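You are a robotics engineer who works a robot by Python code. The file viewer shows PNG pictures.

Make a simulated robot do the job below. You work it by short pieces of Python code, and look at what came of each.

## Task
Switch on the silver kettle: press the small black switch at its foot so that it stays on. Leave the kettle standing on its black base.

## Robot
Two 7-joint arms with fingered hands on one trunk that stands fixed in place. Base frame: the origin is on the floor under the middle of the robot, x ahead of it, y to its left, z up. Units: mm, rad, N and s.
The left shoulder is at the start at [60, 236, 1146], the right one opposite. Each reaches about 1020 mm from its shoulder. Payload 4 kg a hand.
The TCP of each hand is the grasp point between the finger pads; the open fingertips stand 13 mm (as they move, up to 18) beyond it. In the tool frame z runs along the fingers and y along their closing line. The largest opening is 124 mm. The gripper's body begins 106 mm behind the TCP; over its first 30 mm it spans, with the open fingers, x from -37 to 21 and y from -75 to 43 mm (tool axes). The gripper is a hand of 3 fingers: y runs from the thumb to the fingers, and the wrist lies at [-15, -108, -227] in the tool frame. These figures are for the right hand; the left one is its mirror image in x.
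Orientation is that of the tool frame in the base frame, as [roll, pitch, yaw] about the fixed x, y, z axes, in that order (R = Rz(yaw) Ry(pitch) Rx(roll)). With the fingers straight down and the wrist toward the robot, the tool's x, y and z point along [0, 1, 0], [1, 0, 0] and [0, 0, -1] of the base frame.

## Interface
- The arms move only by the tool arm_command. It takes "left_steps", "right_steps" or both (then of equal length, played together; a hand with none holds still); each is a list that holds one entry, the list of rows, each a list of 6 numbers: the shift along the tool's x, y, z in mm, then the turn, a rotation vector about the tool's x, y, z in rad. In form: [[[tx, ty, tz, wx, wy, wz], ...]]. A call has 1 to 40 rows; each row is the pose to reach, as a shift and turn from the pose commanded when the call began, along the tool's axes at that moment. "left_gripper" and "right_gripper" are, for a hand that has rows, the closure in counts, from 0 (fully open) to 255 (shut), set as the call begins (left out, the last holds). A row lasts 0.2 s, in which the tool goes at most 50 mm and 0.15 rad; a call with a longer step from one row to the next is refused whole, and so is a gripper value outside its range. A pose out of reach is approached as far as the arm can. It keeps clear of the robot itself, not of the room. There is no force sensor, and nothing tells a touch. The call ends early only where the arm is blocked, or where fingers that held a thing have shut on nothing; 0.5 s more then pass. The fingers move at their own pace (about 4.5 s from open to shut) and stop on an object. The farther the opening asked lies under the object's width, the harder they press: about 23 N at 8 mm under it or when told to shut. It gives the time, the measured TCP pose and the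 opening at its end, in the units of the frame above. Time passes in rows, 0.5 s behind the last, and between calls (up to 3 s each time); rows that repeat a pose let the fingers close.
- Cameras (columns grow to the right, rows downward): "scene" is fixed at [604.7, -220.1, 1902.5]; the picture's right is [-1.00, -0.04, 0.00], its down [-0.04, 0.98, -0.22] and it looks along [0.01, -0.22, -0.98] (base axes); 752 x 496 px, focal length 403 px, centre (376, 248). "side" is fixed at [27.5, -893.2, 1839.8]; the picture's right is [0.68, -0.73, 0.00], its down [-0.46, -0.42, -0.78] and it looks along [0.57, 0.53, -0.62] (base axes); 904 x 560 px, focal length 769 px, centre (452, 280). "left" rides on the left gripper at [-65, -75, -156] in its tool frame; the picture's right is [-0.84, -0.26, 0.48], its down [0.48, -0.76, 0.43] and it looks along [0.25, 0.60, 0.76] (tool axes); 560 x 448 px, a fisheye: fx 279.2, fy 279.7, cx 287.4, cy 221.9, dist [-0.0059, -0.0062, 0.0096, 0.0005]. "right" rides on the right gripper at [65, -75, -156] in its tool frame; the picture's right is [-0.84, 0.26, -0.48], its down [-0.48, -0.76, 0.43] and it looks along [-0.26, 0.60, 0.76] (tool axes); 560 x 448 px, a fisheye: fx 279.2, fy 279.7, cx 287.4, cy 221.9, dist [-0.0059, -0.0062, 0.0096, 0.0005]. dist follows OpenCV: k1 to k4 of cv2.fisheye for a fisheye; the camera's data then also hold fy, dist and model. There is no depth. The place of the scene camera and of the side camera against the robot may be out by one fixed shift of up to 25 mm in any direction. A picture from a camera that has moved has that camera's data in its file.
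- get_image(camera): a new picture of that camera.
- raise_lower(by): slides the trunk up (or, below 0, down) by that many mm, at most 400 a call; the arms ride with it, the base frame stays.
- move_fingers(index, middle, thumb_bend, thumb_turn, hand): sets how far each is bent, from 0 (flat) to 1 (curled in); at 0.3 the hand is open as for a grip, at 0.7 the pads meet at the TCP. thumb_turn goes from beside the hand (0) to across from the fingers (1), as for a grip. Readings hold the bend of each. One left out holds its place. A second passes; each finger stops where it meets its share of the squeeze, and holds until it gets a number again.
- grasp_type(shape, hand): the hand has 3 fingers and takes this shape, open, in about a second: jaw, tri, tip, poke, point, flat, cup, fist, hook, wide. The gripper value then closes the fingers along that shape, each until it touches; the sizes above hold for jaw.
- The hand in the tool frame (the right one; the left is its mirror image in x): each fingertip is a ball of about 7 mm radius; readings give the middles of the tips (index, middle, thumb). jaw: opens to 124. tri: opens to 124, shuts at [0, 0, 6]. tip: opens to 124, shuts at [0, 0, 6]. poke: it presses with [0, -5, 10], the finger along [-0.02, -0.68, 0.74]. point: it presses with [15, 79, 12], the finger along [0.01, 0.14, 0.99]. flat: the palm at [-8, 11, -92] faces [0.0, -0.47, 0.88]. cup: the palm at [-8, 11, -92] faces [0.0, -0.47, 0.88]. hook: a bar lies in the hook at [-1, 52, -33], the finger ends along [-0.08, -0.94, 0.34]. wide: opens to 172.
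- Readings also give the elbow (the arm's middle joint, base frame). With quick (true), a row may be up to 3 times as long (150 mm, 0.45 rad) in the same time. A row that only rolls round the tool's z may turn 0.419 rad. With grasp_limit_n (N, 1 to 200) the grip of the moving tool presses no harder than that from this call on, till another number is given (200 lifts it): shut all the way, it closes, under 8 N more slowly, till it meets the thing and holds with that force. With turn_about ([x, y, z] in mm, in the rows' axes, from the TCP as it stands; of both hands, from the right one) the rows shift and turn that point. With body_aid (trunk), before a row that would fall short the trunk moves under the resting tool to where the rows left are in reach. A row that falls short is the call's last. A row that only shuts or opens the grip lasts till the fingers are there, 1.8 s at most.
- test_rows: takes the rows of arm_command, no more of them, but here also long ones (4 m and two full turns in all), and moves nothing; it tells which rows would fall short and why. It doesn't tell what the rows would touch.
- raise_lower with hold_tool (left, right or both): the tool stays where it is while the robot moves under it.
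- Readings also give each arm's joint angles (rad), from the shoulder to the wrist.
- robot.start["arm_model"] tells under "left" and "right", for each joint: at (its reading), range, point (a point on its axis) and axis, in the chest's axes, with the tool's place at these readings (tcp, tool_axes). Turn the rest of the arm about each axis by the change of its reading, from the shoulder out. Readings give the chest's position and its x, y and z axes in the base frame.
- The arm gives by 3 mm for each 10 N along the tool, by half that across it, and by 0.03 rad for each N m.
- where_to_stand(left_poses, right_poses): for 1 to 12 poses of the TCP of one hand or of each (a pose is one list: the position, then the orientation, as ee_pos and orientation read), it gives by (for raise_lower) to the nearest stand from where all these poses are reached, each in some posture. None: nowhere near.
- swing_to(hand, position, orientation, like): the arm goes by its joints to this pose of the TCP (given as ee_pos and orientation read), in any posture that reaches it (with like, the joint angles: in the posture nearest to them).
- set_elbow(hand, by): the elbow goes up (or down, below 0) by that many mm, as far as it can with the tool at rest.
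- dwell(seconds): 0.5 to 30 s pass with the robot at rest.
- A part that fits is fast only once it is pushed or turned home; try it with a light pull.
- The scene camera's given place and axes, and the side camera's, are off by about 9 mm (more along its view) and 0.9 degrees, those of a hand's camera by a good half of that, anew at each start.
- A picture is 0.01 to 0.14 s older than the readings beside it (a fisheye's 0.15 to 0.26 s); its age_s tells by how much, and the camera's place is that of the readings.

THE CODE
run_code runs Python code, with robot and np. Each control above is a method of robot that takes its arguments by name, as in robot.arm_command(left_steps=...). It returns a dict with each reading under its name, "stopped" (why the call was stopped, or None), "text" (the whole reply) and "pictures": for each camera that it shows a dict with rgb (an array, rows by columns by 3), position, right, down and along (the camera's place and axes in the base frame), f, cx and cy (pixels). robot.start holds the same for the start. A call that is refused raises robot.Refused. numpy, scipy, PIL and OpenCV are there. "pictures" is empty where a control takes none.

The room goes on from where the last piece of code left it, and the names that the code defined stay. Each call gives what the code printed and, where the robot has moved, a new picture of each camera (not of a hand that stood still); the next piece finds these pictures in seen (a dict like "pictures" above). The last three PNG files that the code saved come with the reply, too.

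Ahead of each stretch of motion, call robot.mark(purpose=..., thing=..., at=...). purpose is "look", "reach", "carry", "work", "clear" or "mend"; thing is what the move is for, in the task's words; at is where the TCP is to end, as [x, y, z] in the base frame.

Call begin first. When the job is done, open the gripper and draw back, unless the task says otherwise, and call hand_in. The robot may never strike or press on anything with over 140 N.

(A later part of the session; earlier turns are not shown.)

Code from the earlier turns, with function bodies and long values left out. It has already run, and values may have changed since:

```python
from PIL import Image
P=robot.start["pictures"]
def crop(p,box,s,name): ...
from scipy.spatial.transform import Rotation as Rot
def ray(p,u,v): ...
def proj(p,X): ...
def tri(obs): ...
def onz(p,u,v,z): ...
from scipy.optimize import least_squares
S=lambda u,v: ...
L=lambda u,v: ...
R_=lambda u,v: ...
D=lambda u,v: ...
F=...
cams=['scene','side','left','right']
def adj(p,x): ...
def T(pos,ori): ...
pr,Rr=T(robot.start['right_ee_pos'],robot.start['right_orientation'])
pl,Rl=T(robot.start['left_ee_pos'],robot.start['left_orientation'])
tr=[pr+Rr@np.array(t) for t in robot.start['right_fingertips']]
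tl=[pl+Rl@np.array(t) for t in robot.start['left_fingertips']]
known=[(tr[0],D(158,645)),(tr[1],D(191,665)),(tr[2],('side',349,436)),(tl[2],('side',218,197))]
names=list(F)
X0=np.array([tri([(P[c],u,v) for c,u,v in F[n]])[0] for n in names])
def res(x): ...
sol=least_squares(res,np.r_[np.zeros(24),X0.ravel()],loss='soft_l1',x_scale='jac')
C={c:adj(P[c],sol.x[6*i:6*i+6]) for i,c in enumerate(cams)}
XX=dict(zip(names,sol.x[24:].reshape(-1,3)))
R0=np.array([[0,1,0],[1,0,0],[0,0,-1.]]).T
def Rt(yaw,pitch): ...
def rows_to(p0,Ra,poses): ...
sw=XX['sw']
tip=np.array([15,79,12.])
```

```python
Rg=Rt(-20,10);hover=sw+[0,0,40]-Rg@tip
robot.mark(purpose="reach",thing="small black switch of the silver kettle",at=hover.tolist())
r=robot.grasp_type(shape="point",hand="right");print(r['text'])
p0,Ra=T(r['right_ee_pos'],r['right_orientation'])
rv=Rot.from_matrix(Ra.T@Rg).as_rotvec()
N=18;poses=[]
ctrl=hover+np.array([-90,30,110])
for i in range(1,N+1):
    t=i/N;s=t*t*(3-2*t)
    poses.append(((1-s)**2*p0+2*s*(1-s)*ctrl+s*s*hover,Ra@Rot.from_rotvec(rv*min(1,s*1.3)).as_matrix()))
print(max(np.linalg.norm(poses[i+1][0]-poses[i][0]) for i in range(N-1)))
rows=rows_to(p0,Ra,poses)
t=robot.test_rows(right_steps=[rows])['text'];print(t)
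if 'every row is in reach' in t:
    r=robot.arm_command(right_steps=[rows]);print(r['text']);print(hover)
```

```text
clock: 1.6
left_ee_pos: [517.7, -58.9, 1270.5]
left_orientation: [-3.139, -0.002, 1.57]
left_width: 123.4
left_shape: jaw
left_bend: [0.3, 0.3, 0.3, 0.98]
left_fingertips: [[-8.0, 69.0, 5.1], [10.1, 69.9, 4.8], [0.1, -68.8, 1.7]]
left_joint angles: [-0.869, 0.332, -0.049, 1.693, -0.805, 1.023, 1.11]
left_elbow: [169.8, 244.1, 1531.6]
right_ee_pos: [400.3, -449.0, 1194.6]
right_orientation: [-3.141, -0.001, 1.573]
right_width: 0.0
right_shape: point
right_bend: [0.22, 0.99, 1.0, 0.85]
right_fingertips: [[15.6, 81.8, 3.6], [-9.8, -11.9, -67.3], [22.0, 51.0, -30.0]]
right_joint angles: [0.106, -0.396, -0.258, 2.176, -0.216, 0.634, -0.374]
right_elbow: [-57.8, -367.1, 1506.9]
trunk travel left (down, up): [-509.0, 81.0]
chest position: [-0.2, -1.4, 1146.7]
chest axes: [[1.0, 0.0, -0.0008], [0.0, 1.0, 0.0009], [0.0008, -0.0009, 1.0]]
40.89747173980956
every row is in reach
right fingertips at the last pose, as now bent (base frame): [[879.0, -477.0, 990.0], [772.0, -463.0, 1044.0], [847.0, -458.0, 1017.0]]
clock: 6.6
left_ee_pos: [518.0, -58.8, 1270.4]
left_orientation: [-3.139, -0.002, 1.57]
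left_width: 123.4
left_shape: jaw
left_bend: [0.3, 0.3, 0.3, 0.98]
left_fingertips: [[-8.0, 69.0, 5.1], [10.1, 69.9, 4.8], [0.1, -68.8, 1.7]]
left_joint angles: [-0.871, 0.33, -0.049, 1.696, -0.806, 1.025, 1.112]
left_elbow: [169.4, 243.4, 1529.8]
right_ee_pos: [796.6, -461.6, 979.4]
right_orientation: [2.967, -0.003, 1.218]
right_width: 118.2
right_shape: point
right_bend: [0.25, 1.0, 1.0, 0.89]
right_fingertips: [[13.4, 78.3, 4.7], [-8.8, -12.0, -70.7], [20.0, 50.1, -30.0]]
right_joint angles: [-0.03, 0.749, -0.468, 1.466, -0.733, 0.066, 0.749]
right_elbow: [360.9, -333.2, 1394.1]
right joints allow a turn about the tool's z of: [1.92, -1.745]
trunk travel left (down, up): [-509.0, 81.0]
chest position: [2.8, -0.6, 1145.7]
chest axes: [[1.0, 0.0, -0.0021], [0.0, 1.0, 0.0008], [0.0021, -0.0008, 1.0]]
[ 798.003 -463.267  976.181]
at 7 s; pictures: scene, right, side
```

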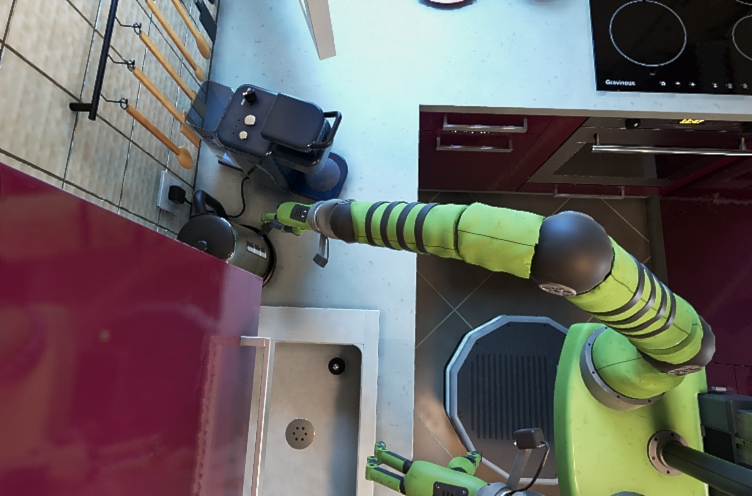

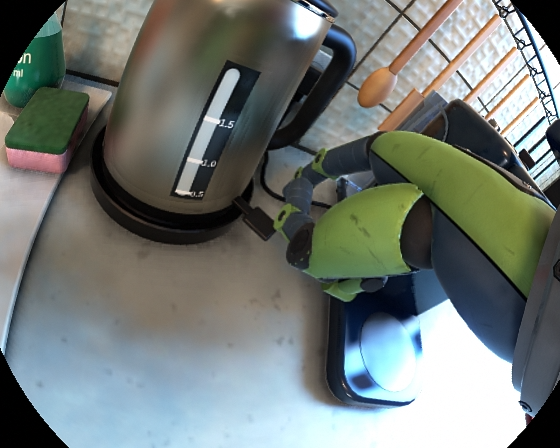

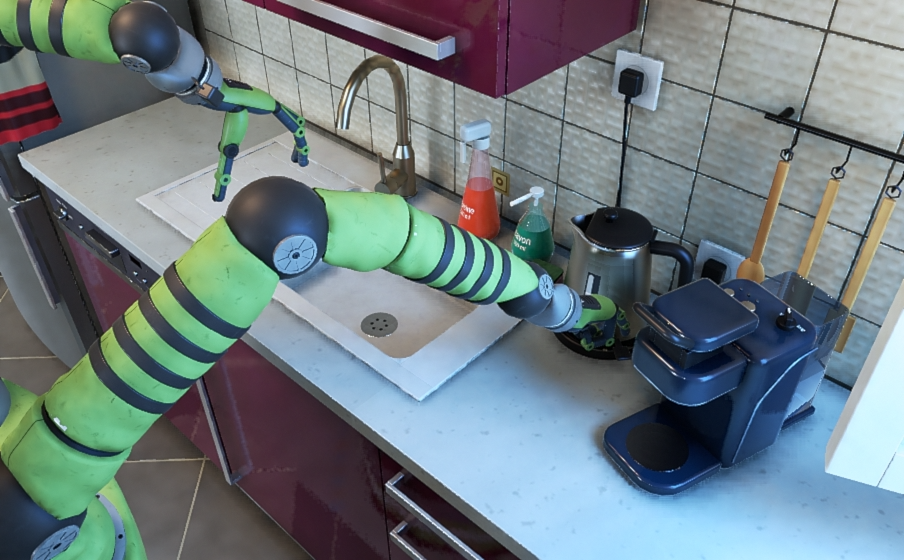

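```python
H=dict(seen)
# carry the hand camera's correction along in the tool frame
xr=sol.x[18:24]
def hc(p,r):
    _,Rn=T(r['right_ee_pos'],r['right_orientation']);M=Rn@Rr.T
    return adj(p,np.r_[M@xr[:3],M@xr[3:]])
h=hc(H['right'],r)
p1,R1=T(r['right_ee_pos'],r['right_orientation'])
tips=[p1+R1@np.array(t) for t in r['right_fingertips']];print(tips)
from PIL import ImageDraw
def cropm(p,cam,box,s,name,pts):
    im=Image.fromarray((255*(p['rgb']/255.)**.7).astype('uint8')).crop(box); im=im.resize((im.width*s,im.height*s),Image.BICUBIC);d=ImageDraw.Draw(im)
    for X,col in pts:
        u,v=(proj(cam,X)-box[:2])*s;d.ellipse([u-4,v-4,u+4,v+4],outline=col,width=2)
    im.save(name)
pts=[(sw,'red'),(tips[0],'cyan'),(tips[2],'yellow')]+[(XX[n],'magenta') for n in('winBL','winBR','winTL','winTR')]
cropm(H['right'],h,(160,130,330,280),7,'a.png',pts)
cropm(H['side'],C['side'],(570,290,660,380),10,'b.png',pts)
cropm(H['scene'],C['scene'],(235,190,315,270),10,'c.png',pts)
```

```text
[array([ 874.347, -475.976,  988.413]), array([ 770.875, -461.721, 1046.914]), array([ 844.88 , -458.187, 1017.706])]
at 7 s; pictures: a.png, b.png, c.png
```

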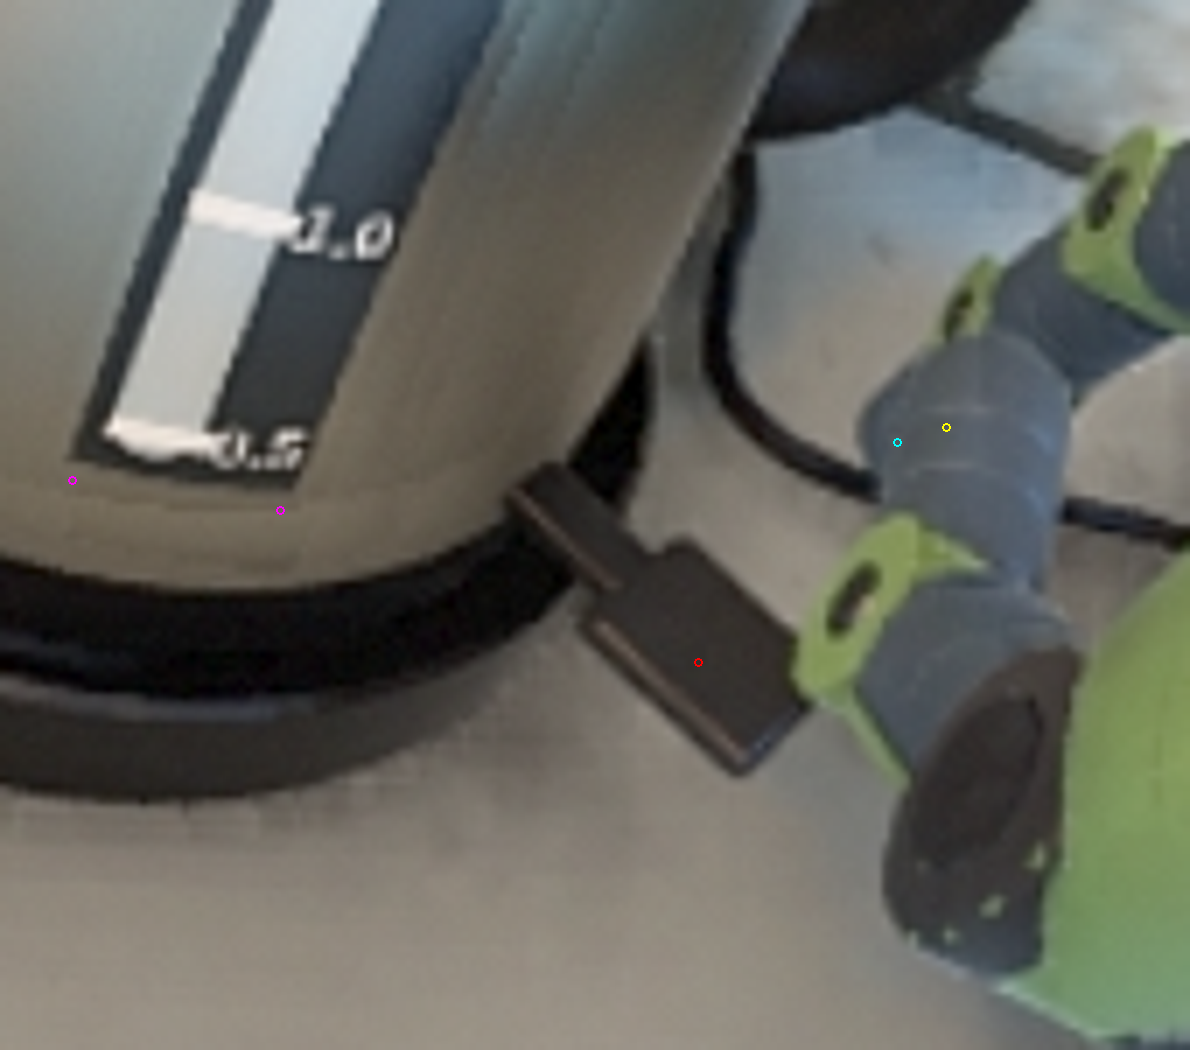

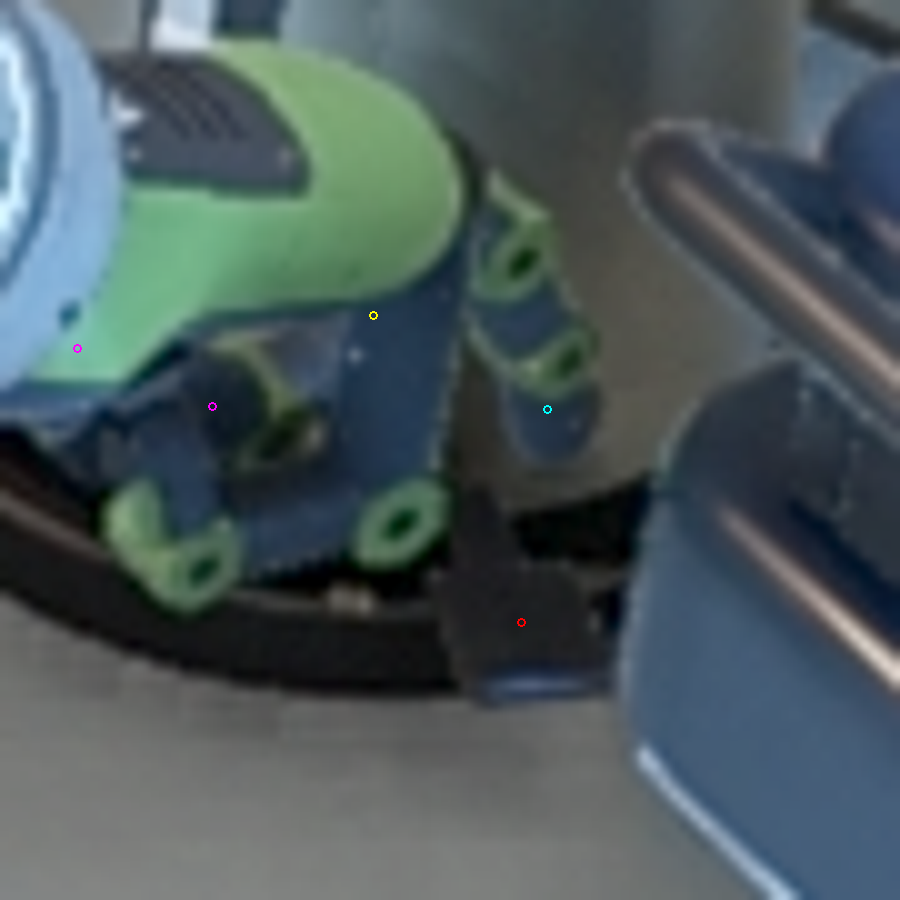

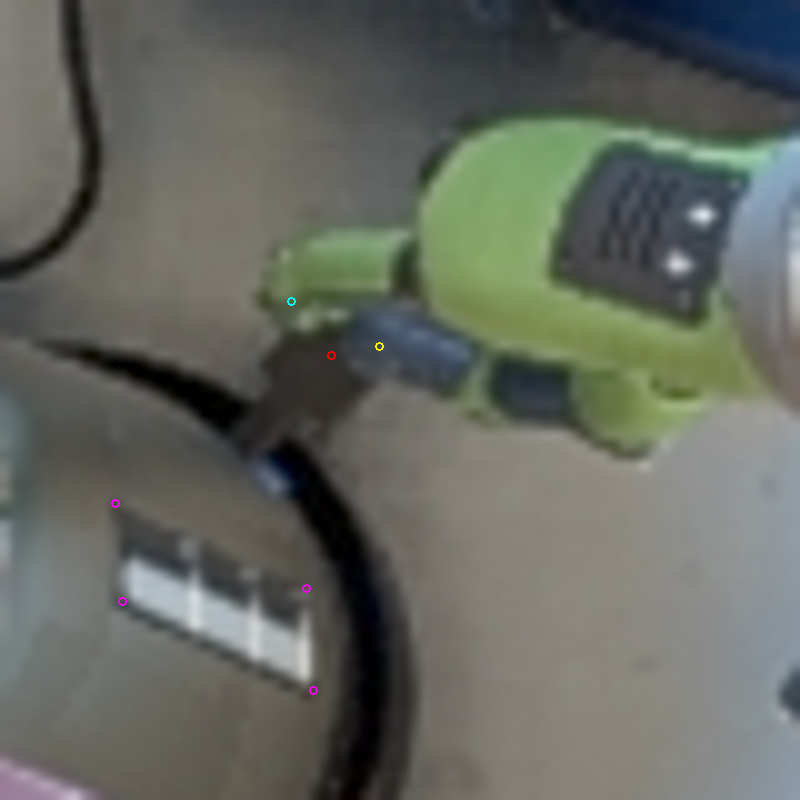

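```python
g=robot.get_image(camera='right');print(g['text']);print(g['pictures']['right']['position'],H['right']['position'])
top=tri([(h,160+710/7,130+648/7),(C['scene'],170+686/7,170+390/7),(C['left'],370+657/7,20+571/7),(C['side'],570+52.2,290+62.2)]);print(top)
for uv in[(597,612),(682,540),(745,757),(535,478)]: print(onz(h,160+uv[0]/7,130+uv[1]/7,top[0][2]))
```

```text
taken
[ 725.9 -368.4 1119.7] [ 725.9 -368.4 1119.7]
(array([ 878.173, -476.634,  939.677]), [array([-0.7,  1.1]), array([-0. , -0.4]), array([-0.1,  0.1]), array([ 0.1, -0.6])])
[ 881.108 -461.122  939.677]
[ 897.504 -474.871  939.677]
[ 863.15  -481.02   939.677]
[ 901.598 -452.922  939.677]
at 7 s; pictures: none, as the robot has not moved
```

```python
d=np.array([877,-479.5,937.])-tips[0]
robot.mark(purpose="work",thing="small black switch of the silver kettle",at=(p1+d).tolist())
zs=[6,16,26,34,39,42,45,47.5,49.5,-d[2]]
rows=[list(Rg.T@np.array([d[0]*min(1,z/30),d[1]*min(1,z/30),-z]))+[0,0,0] for z in zs]
r=robot.arm_command(right_steps=[rows])
def show(r):
    global p1,R1,tips,h
    print({k:r[k] for k in r if k.startswith('right') or k=='stopped'})
    p1,R1=T(r['right_ee_pos'],r['right_orientation'])
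    tips=[p1+R1@np.array(t) for t in r['right_fingertips']];print(tips[0])
    G={c:robot.get_image(camera=c)['pictures'][c] for c in('right','side','scene')}
    h=hc(G['right'],r);pts=[(top[0],'red'),(tips[0],'cyan')]+[(XX[n],'magenta') for n in('winBL','winBR','winTL','winTR')]
    cropm(G['right'],h,(160,100,330,250),7,'a.png',pts)
    cropm(G['side'],C['side'],(570,290,660,380),10,'b.png',pts)
    cropm(G['scene'],C['scene'],(235,190,315,270),10,'c.png',pts)
    return G
G1=show(r)
```

```text
{'stopped': None, 'right_ee_pos': [800.0, -467.3, 926.7], 'right_orientation': [2.965, -0.005, 1.218], 'right_width': 118.2, 'right_shape': 'point', 'right_bend': [0.25, 1.0, 1.0, 0.89], 'right_fingertips': [[13.4, 78.3, 4.7], [-8.8, -12.0, -70.7], [20.0, 50.1, -30.0]], 'right_joint angles': [-0.038, 0.857, -0.548, 1.452, -0.691, -0.038, 0.773], 'right_elbow': [382.0, -320.3, 1366.0], "right joints allow a turn about the tool's z of": [1.92, -0.175]}
[ 877.724 -481.687  935.895]
at 9 s; pictures: scene, right, side, a.png, b.png, c.png
```

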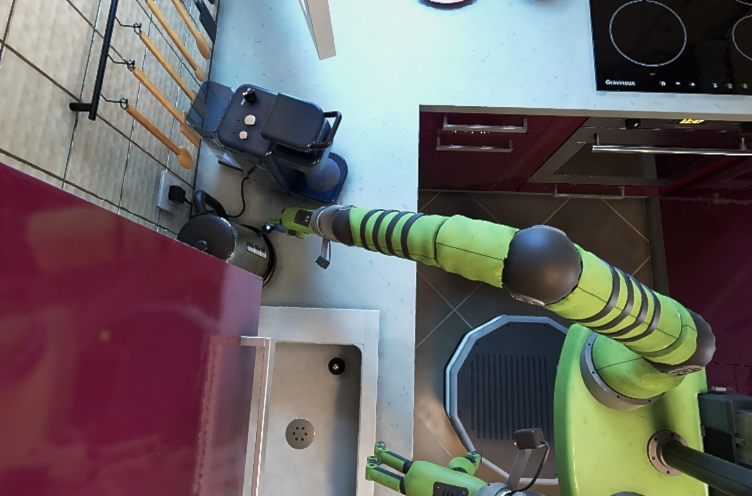

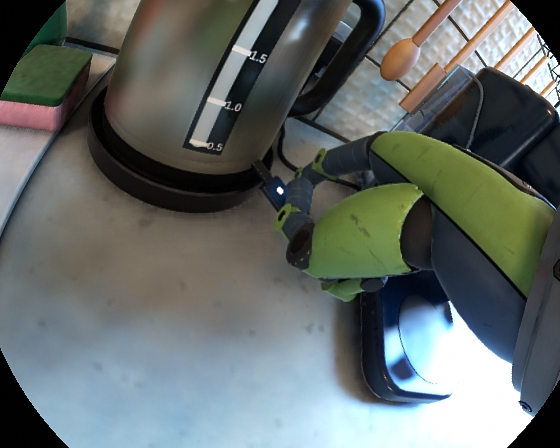

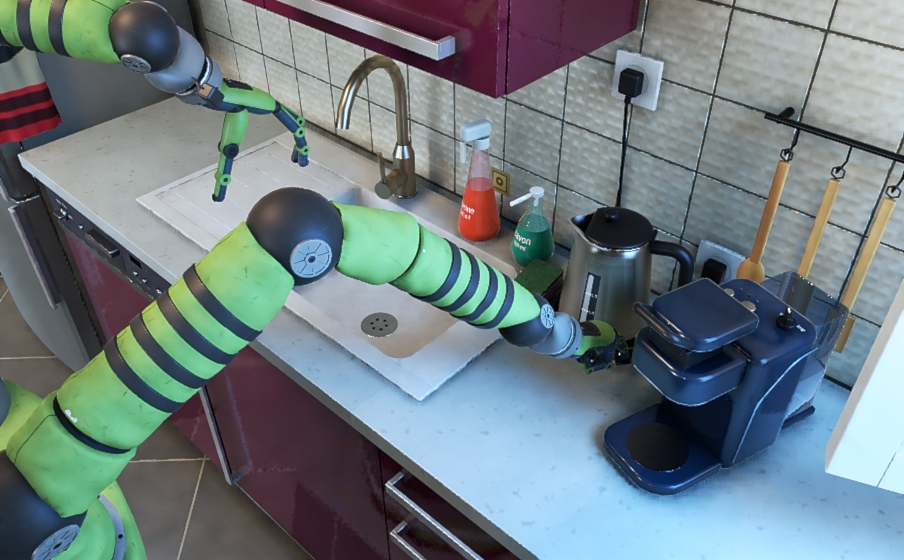

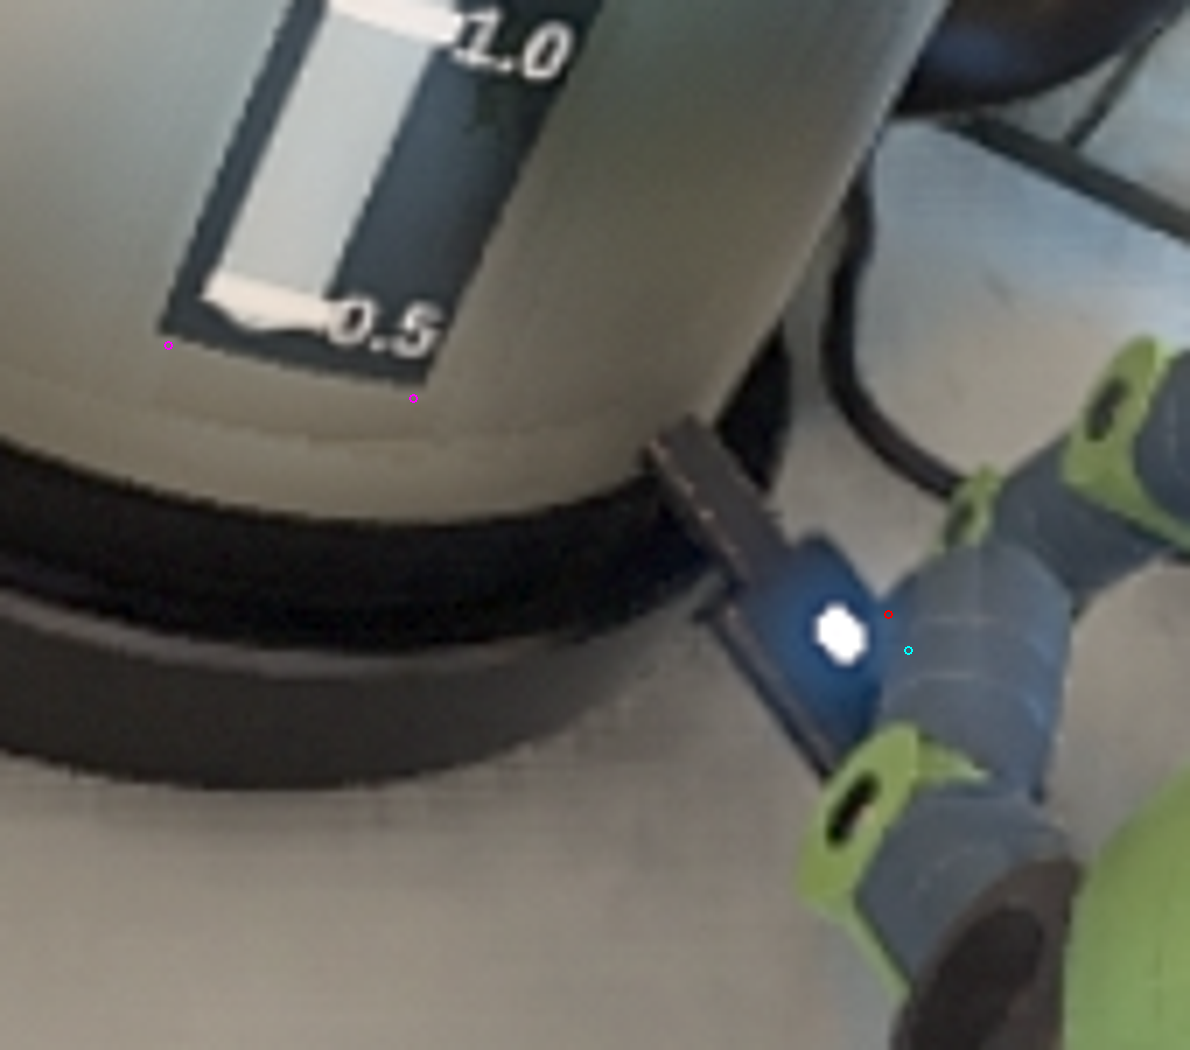

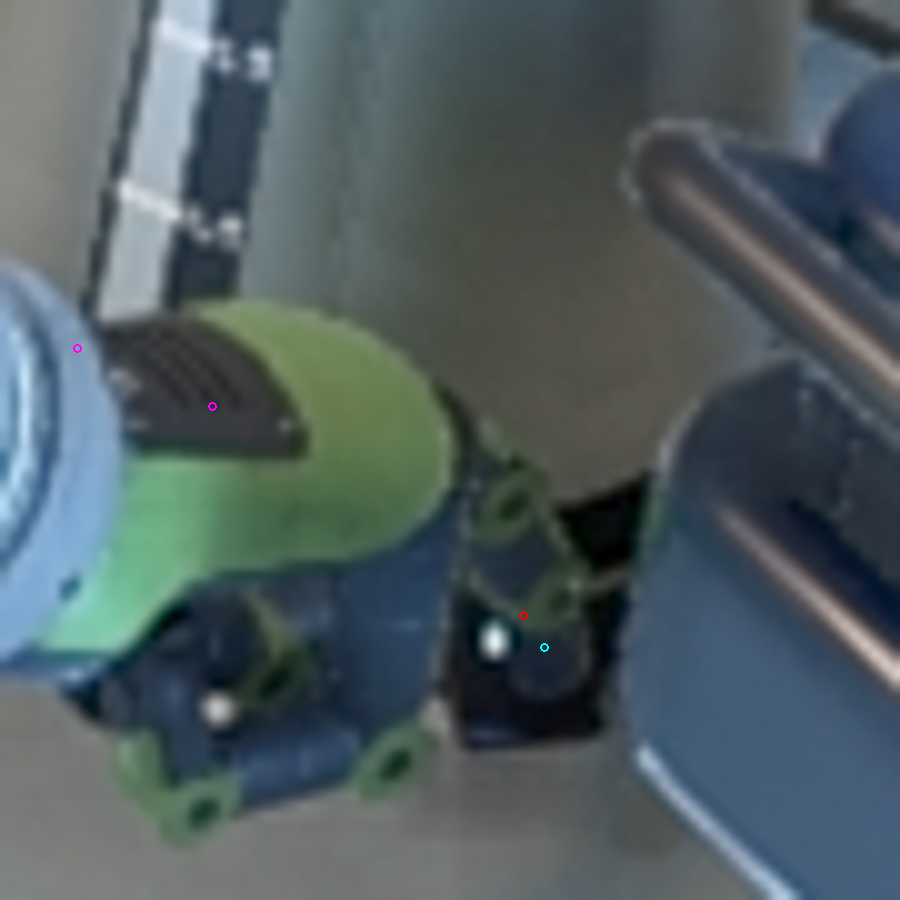

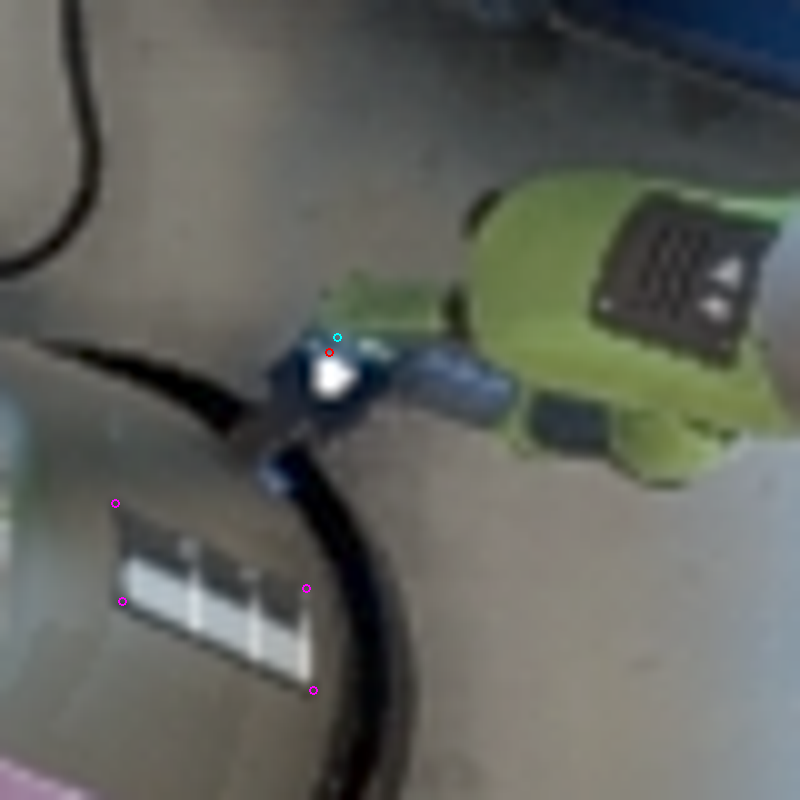

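```python
end=np.array([-190,45,150.]);c1=np.array([0,0,70.]);c2=np.array([-70,25,120.])
robot.mark(purpose="clear",thing="small black switch of the silver kettle",at=(p1+end).tolist())
rows=[];N=12
for i in range(1,N+1):
    t=i/N;s=t*t*(3-2*t)
    rows.append(list(Rg.T@(3*(1-s)**2*s*c1+3*(1-s)*s*s*c2+s**3*end))+[0,0,0])
t=robot.test_rows(right_steps=[rows])['text'];print(t)
if 'every row is in reach' in t:
    r=robot.arm_command(right_steps=[rows]);G2=show(r)
```

```text
every row is in reach
right fingertips at the last pose, as now bent (base frame): [[688.0, -435.0, 1086.0], [584.0, -421.0, 1145.0], [658.0, -417.0, 1115.0]]
{'stopped': None, 'right_ee_pos': [612.6, -420.1, 1076.9], 'right_orientation': [2.965, -0.005, 1.218], 'right_width': 118.2, 'right_shape': 'point', 'right_bend': [0.25, 1.0, 1.0, 0.89], 'right_fingertips': [[13.4, 78.3, 4.7], [-8.8, -12.0, -70.7], [20.0, 50.1, -30.0]], 'right_joint angles': [-0.799, 0.393, -1.211, 2.087, -0.66, -0.056, 0.686], 'right_elbow': [200.3, -276.3, 1518.8], "right joints allow a turn about the tool's z of": [1.047, -0.175]}
[ 690.324 -434.487 1086.095]
at 12 s; pictures: scene, right, side, a.png, b.png, c.png
```

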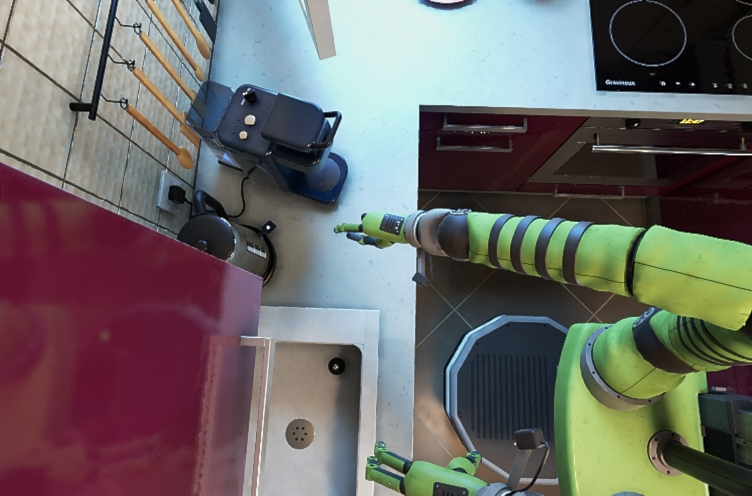

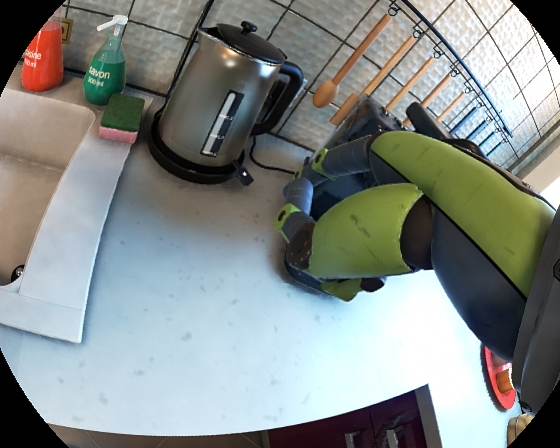

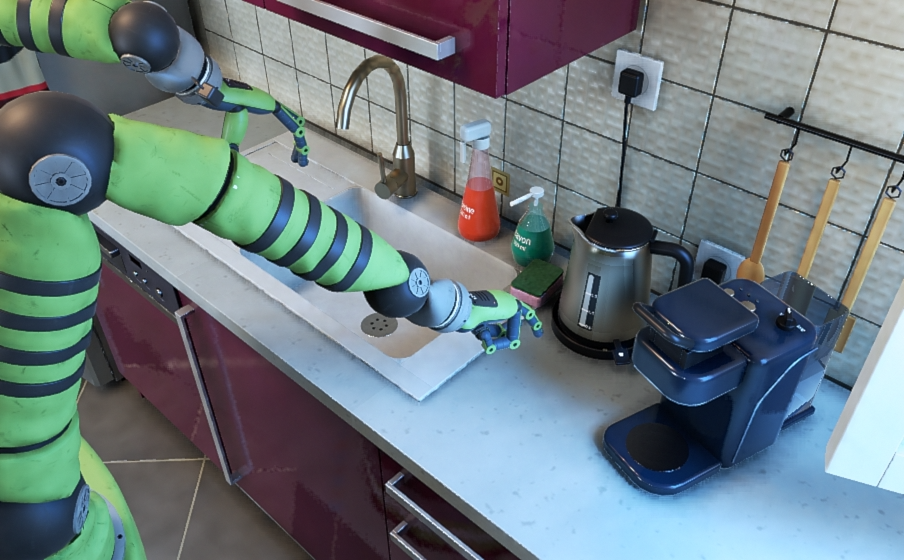

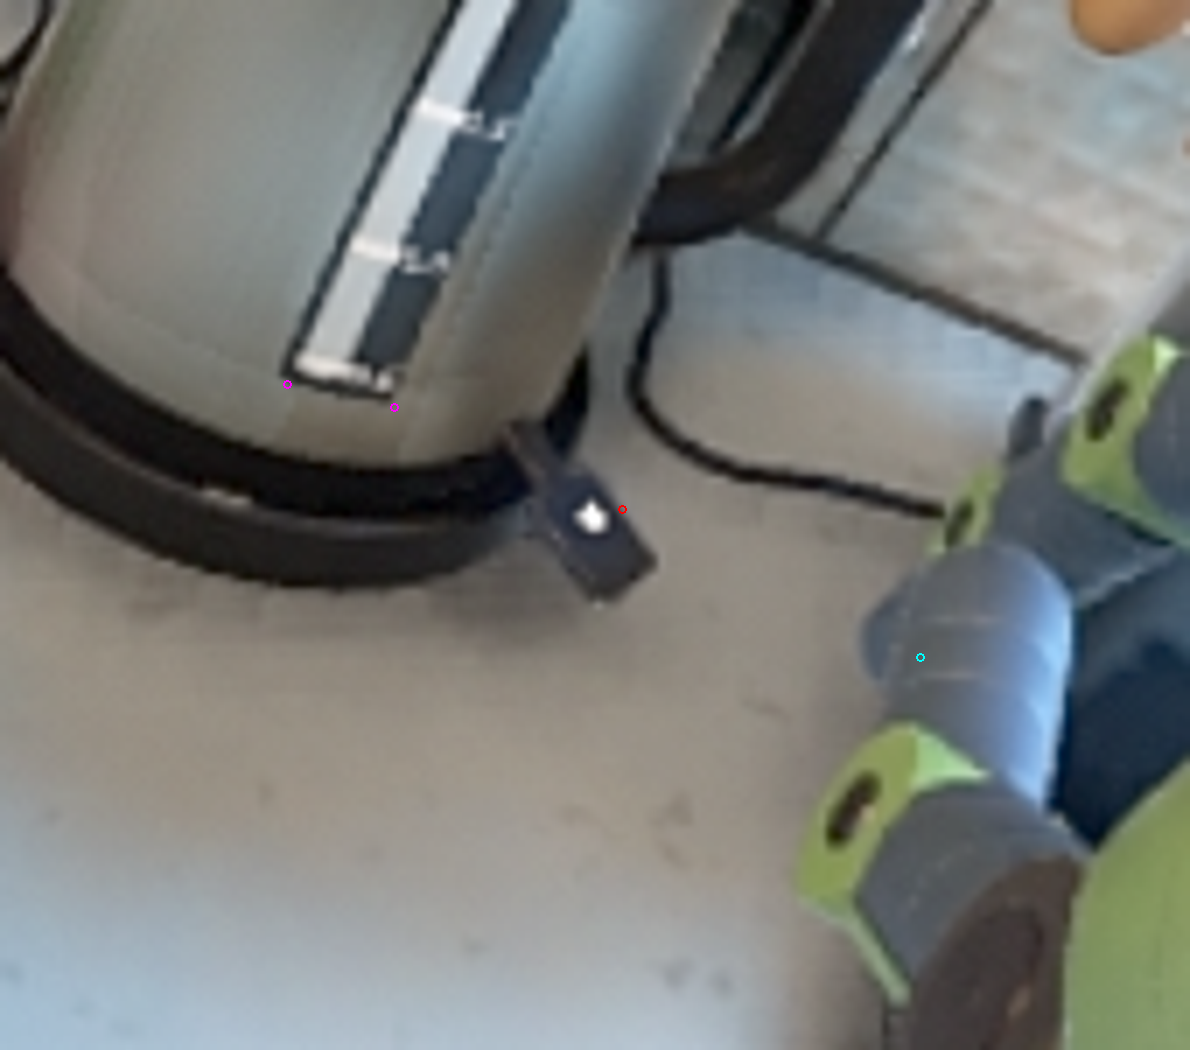

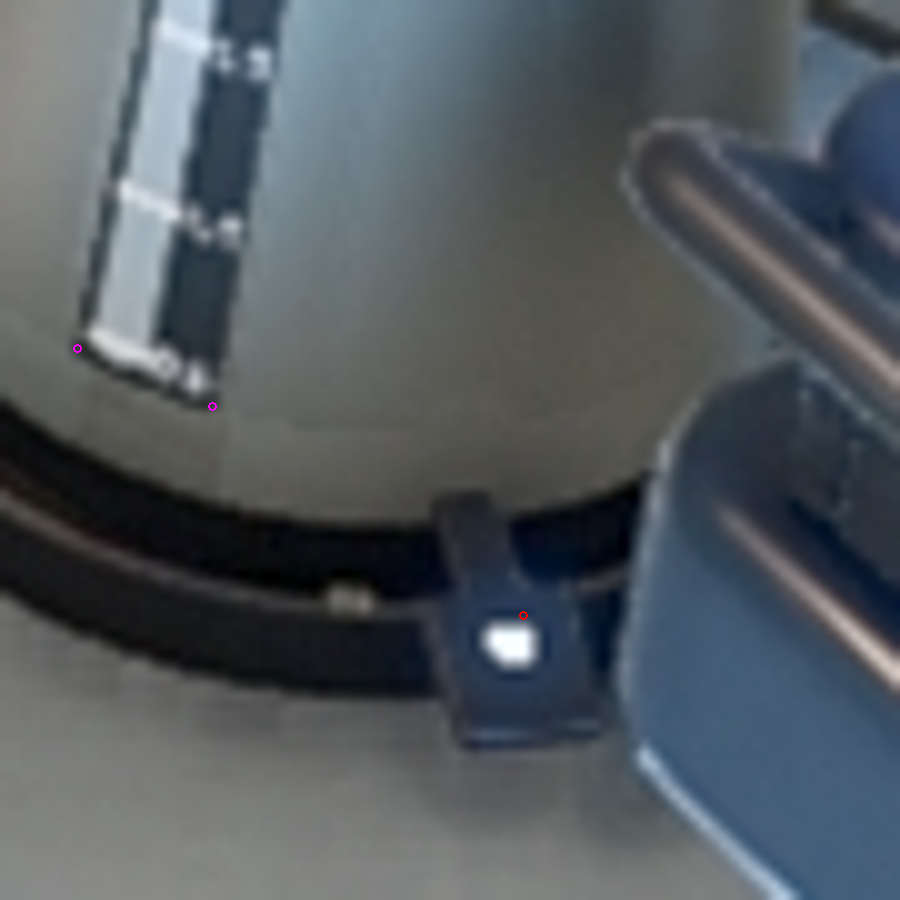

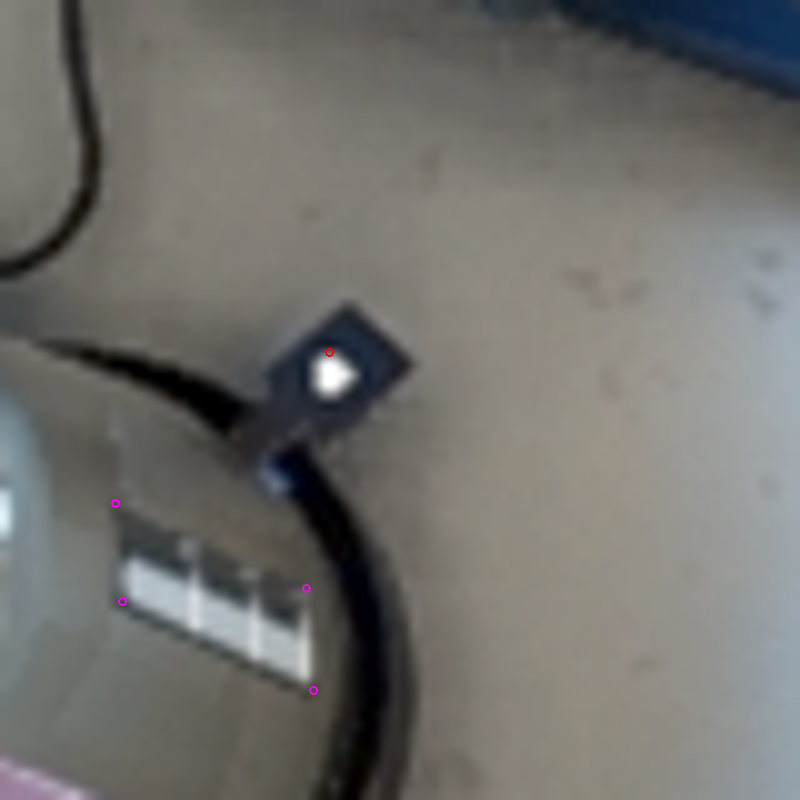

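```python
robot.mark(purpose="clear",thing="small black switch of the silver kettle",at=p1.tolist())
r=robot.grasp_type(shape="jaw",hand="right");print(r['right_width'],r['stopped'])
crop(robot.get_image(camera='side')['pictures']['side'],(540,190,700,390),5,'a.png')
```

```text
106.8 None
at 13 s; pictures: scene, side, a.png
```

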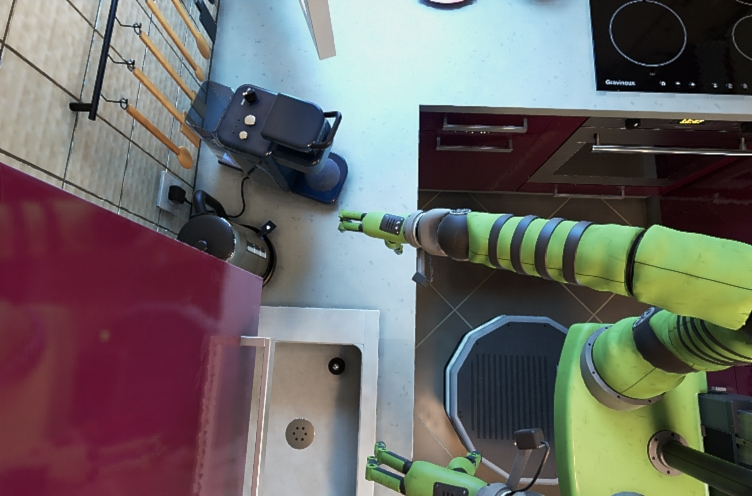

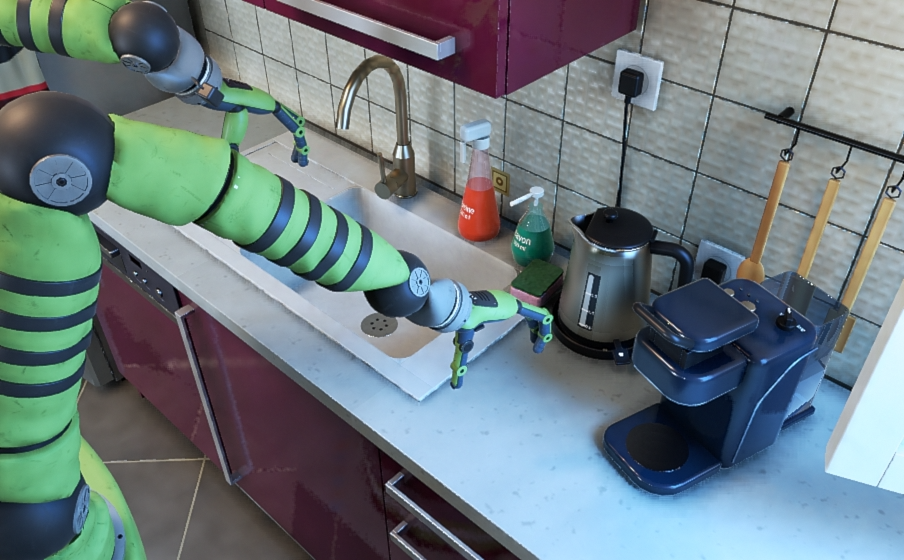

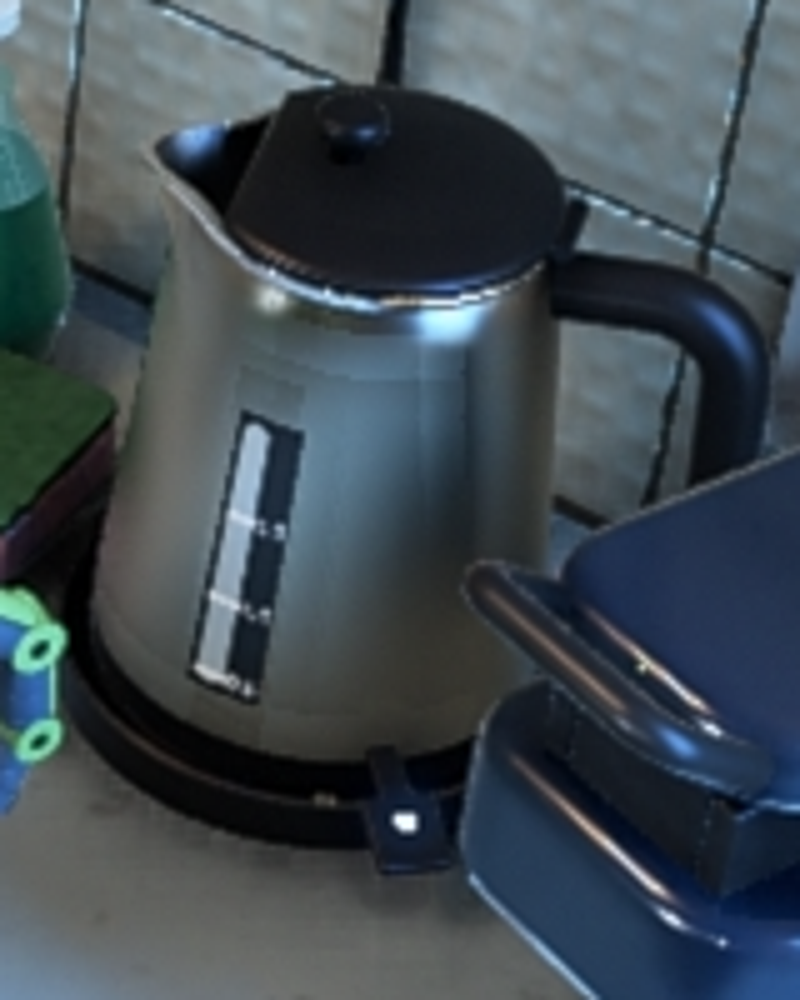

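Request:
hand_in()

```text
Handed in.
```

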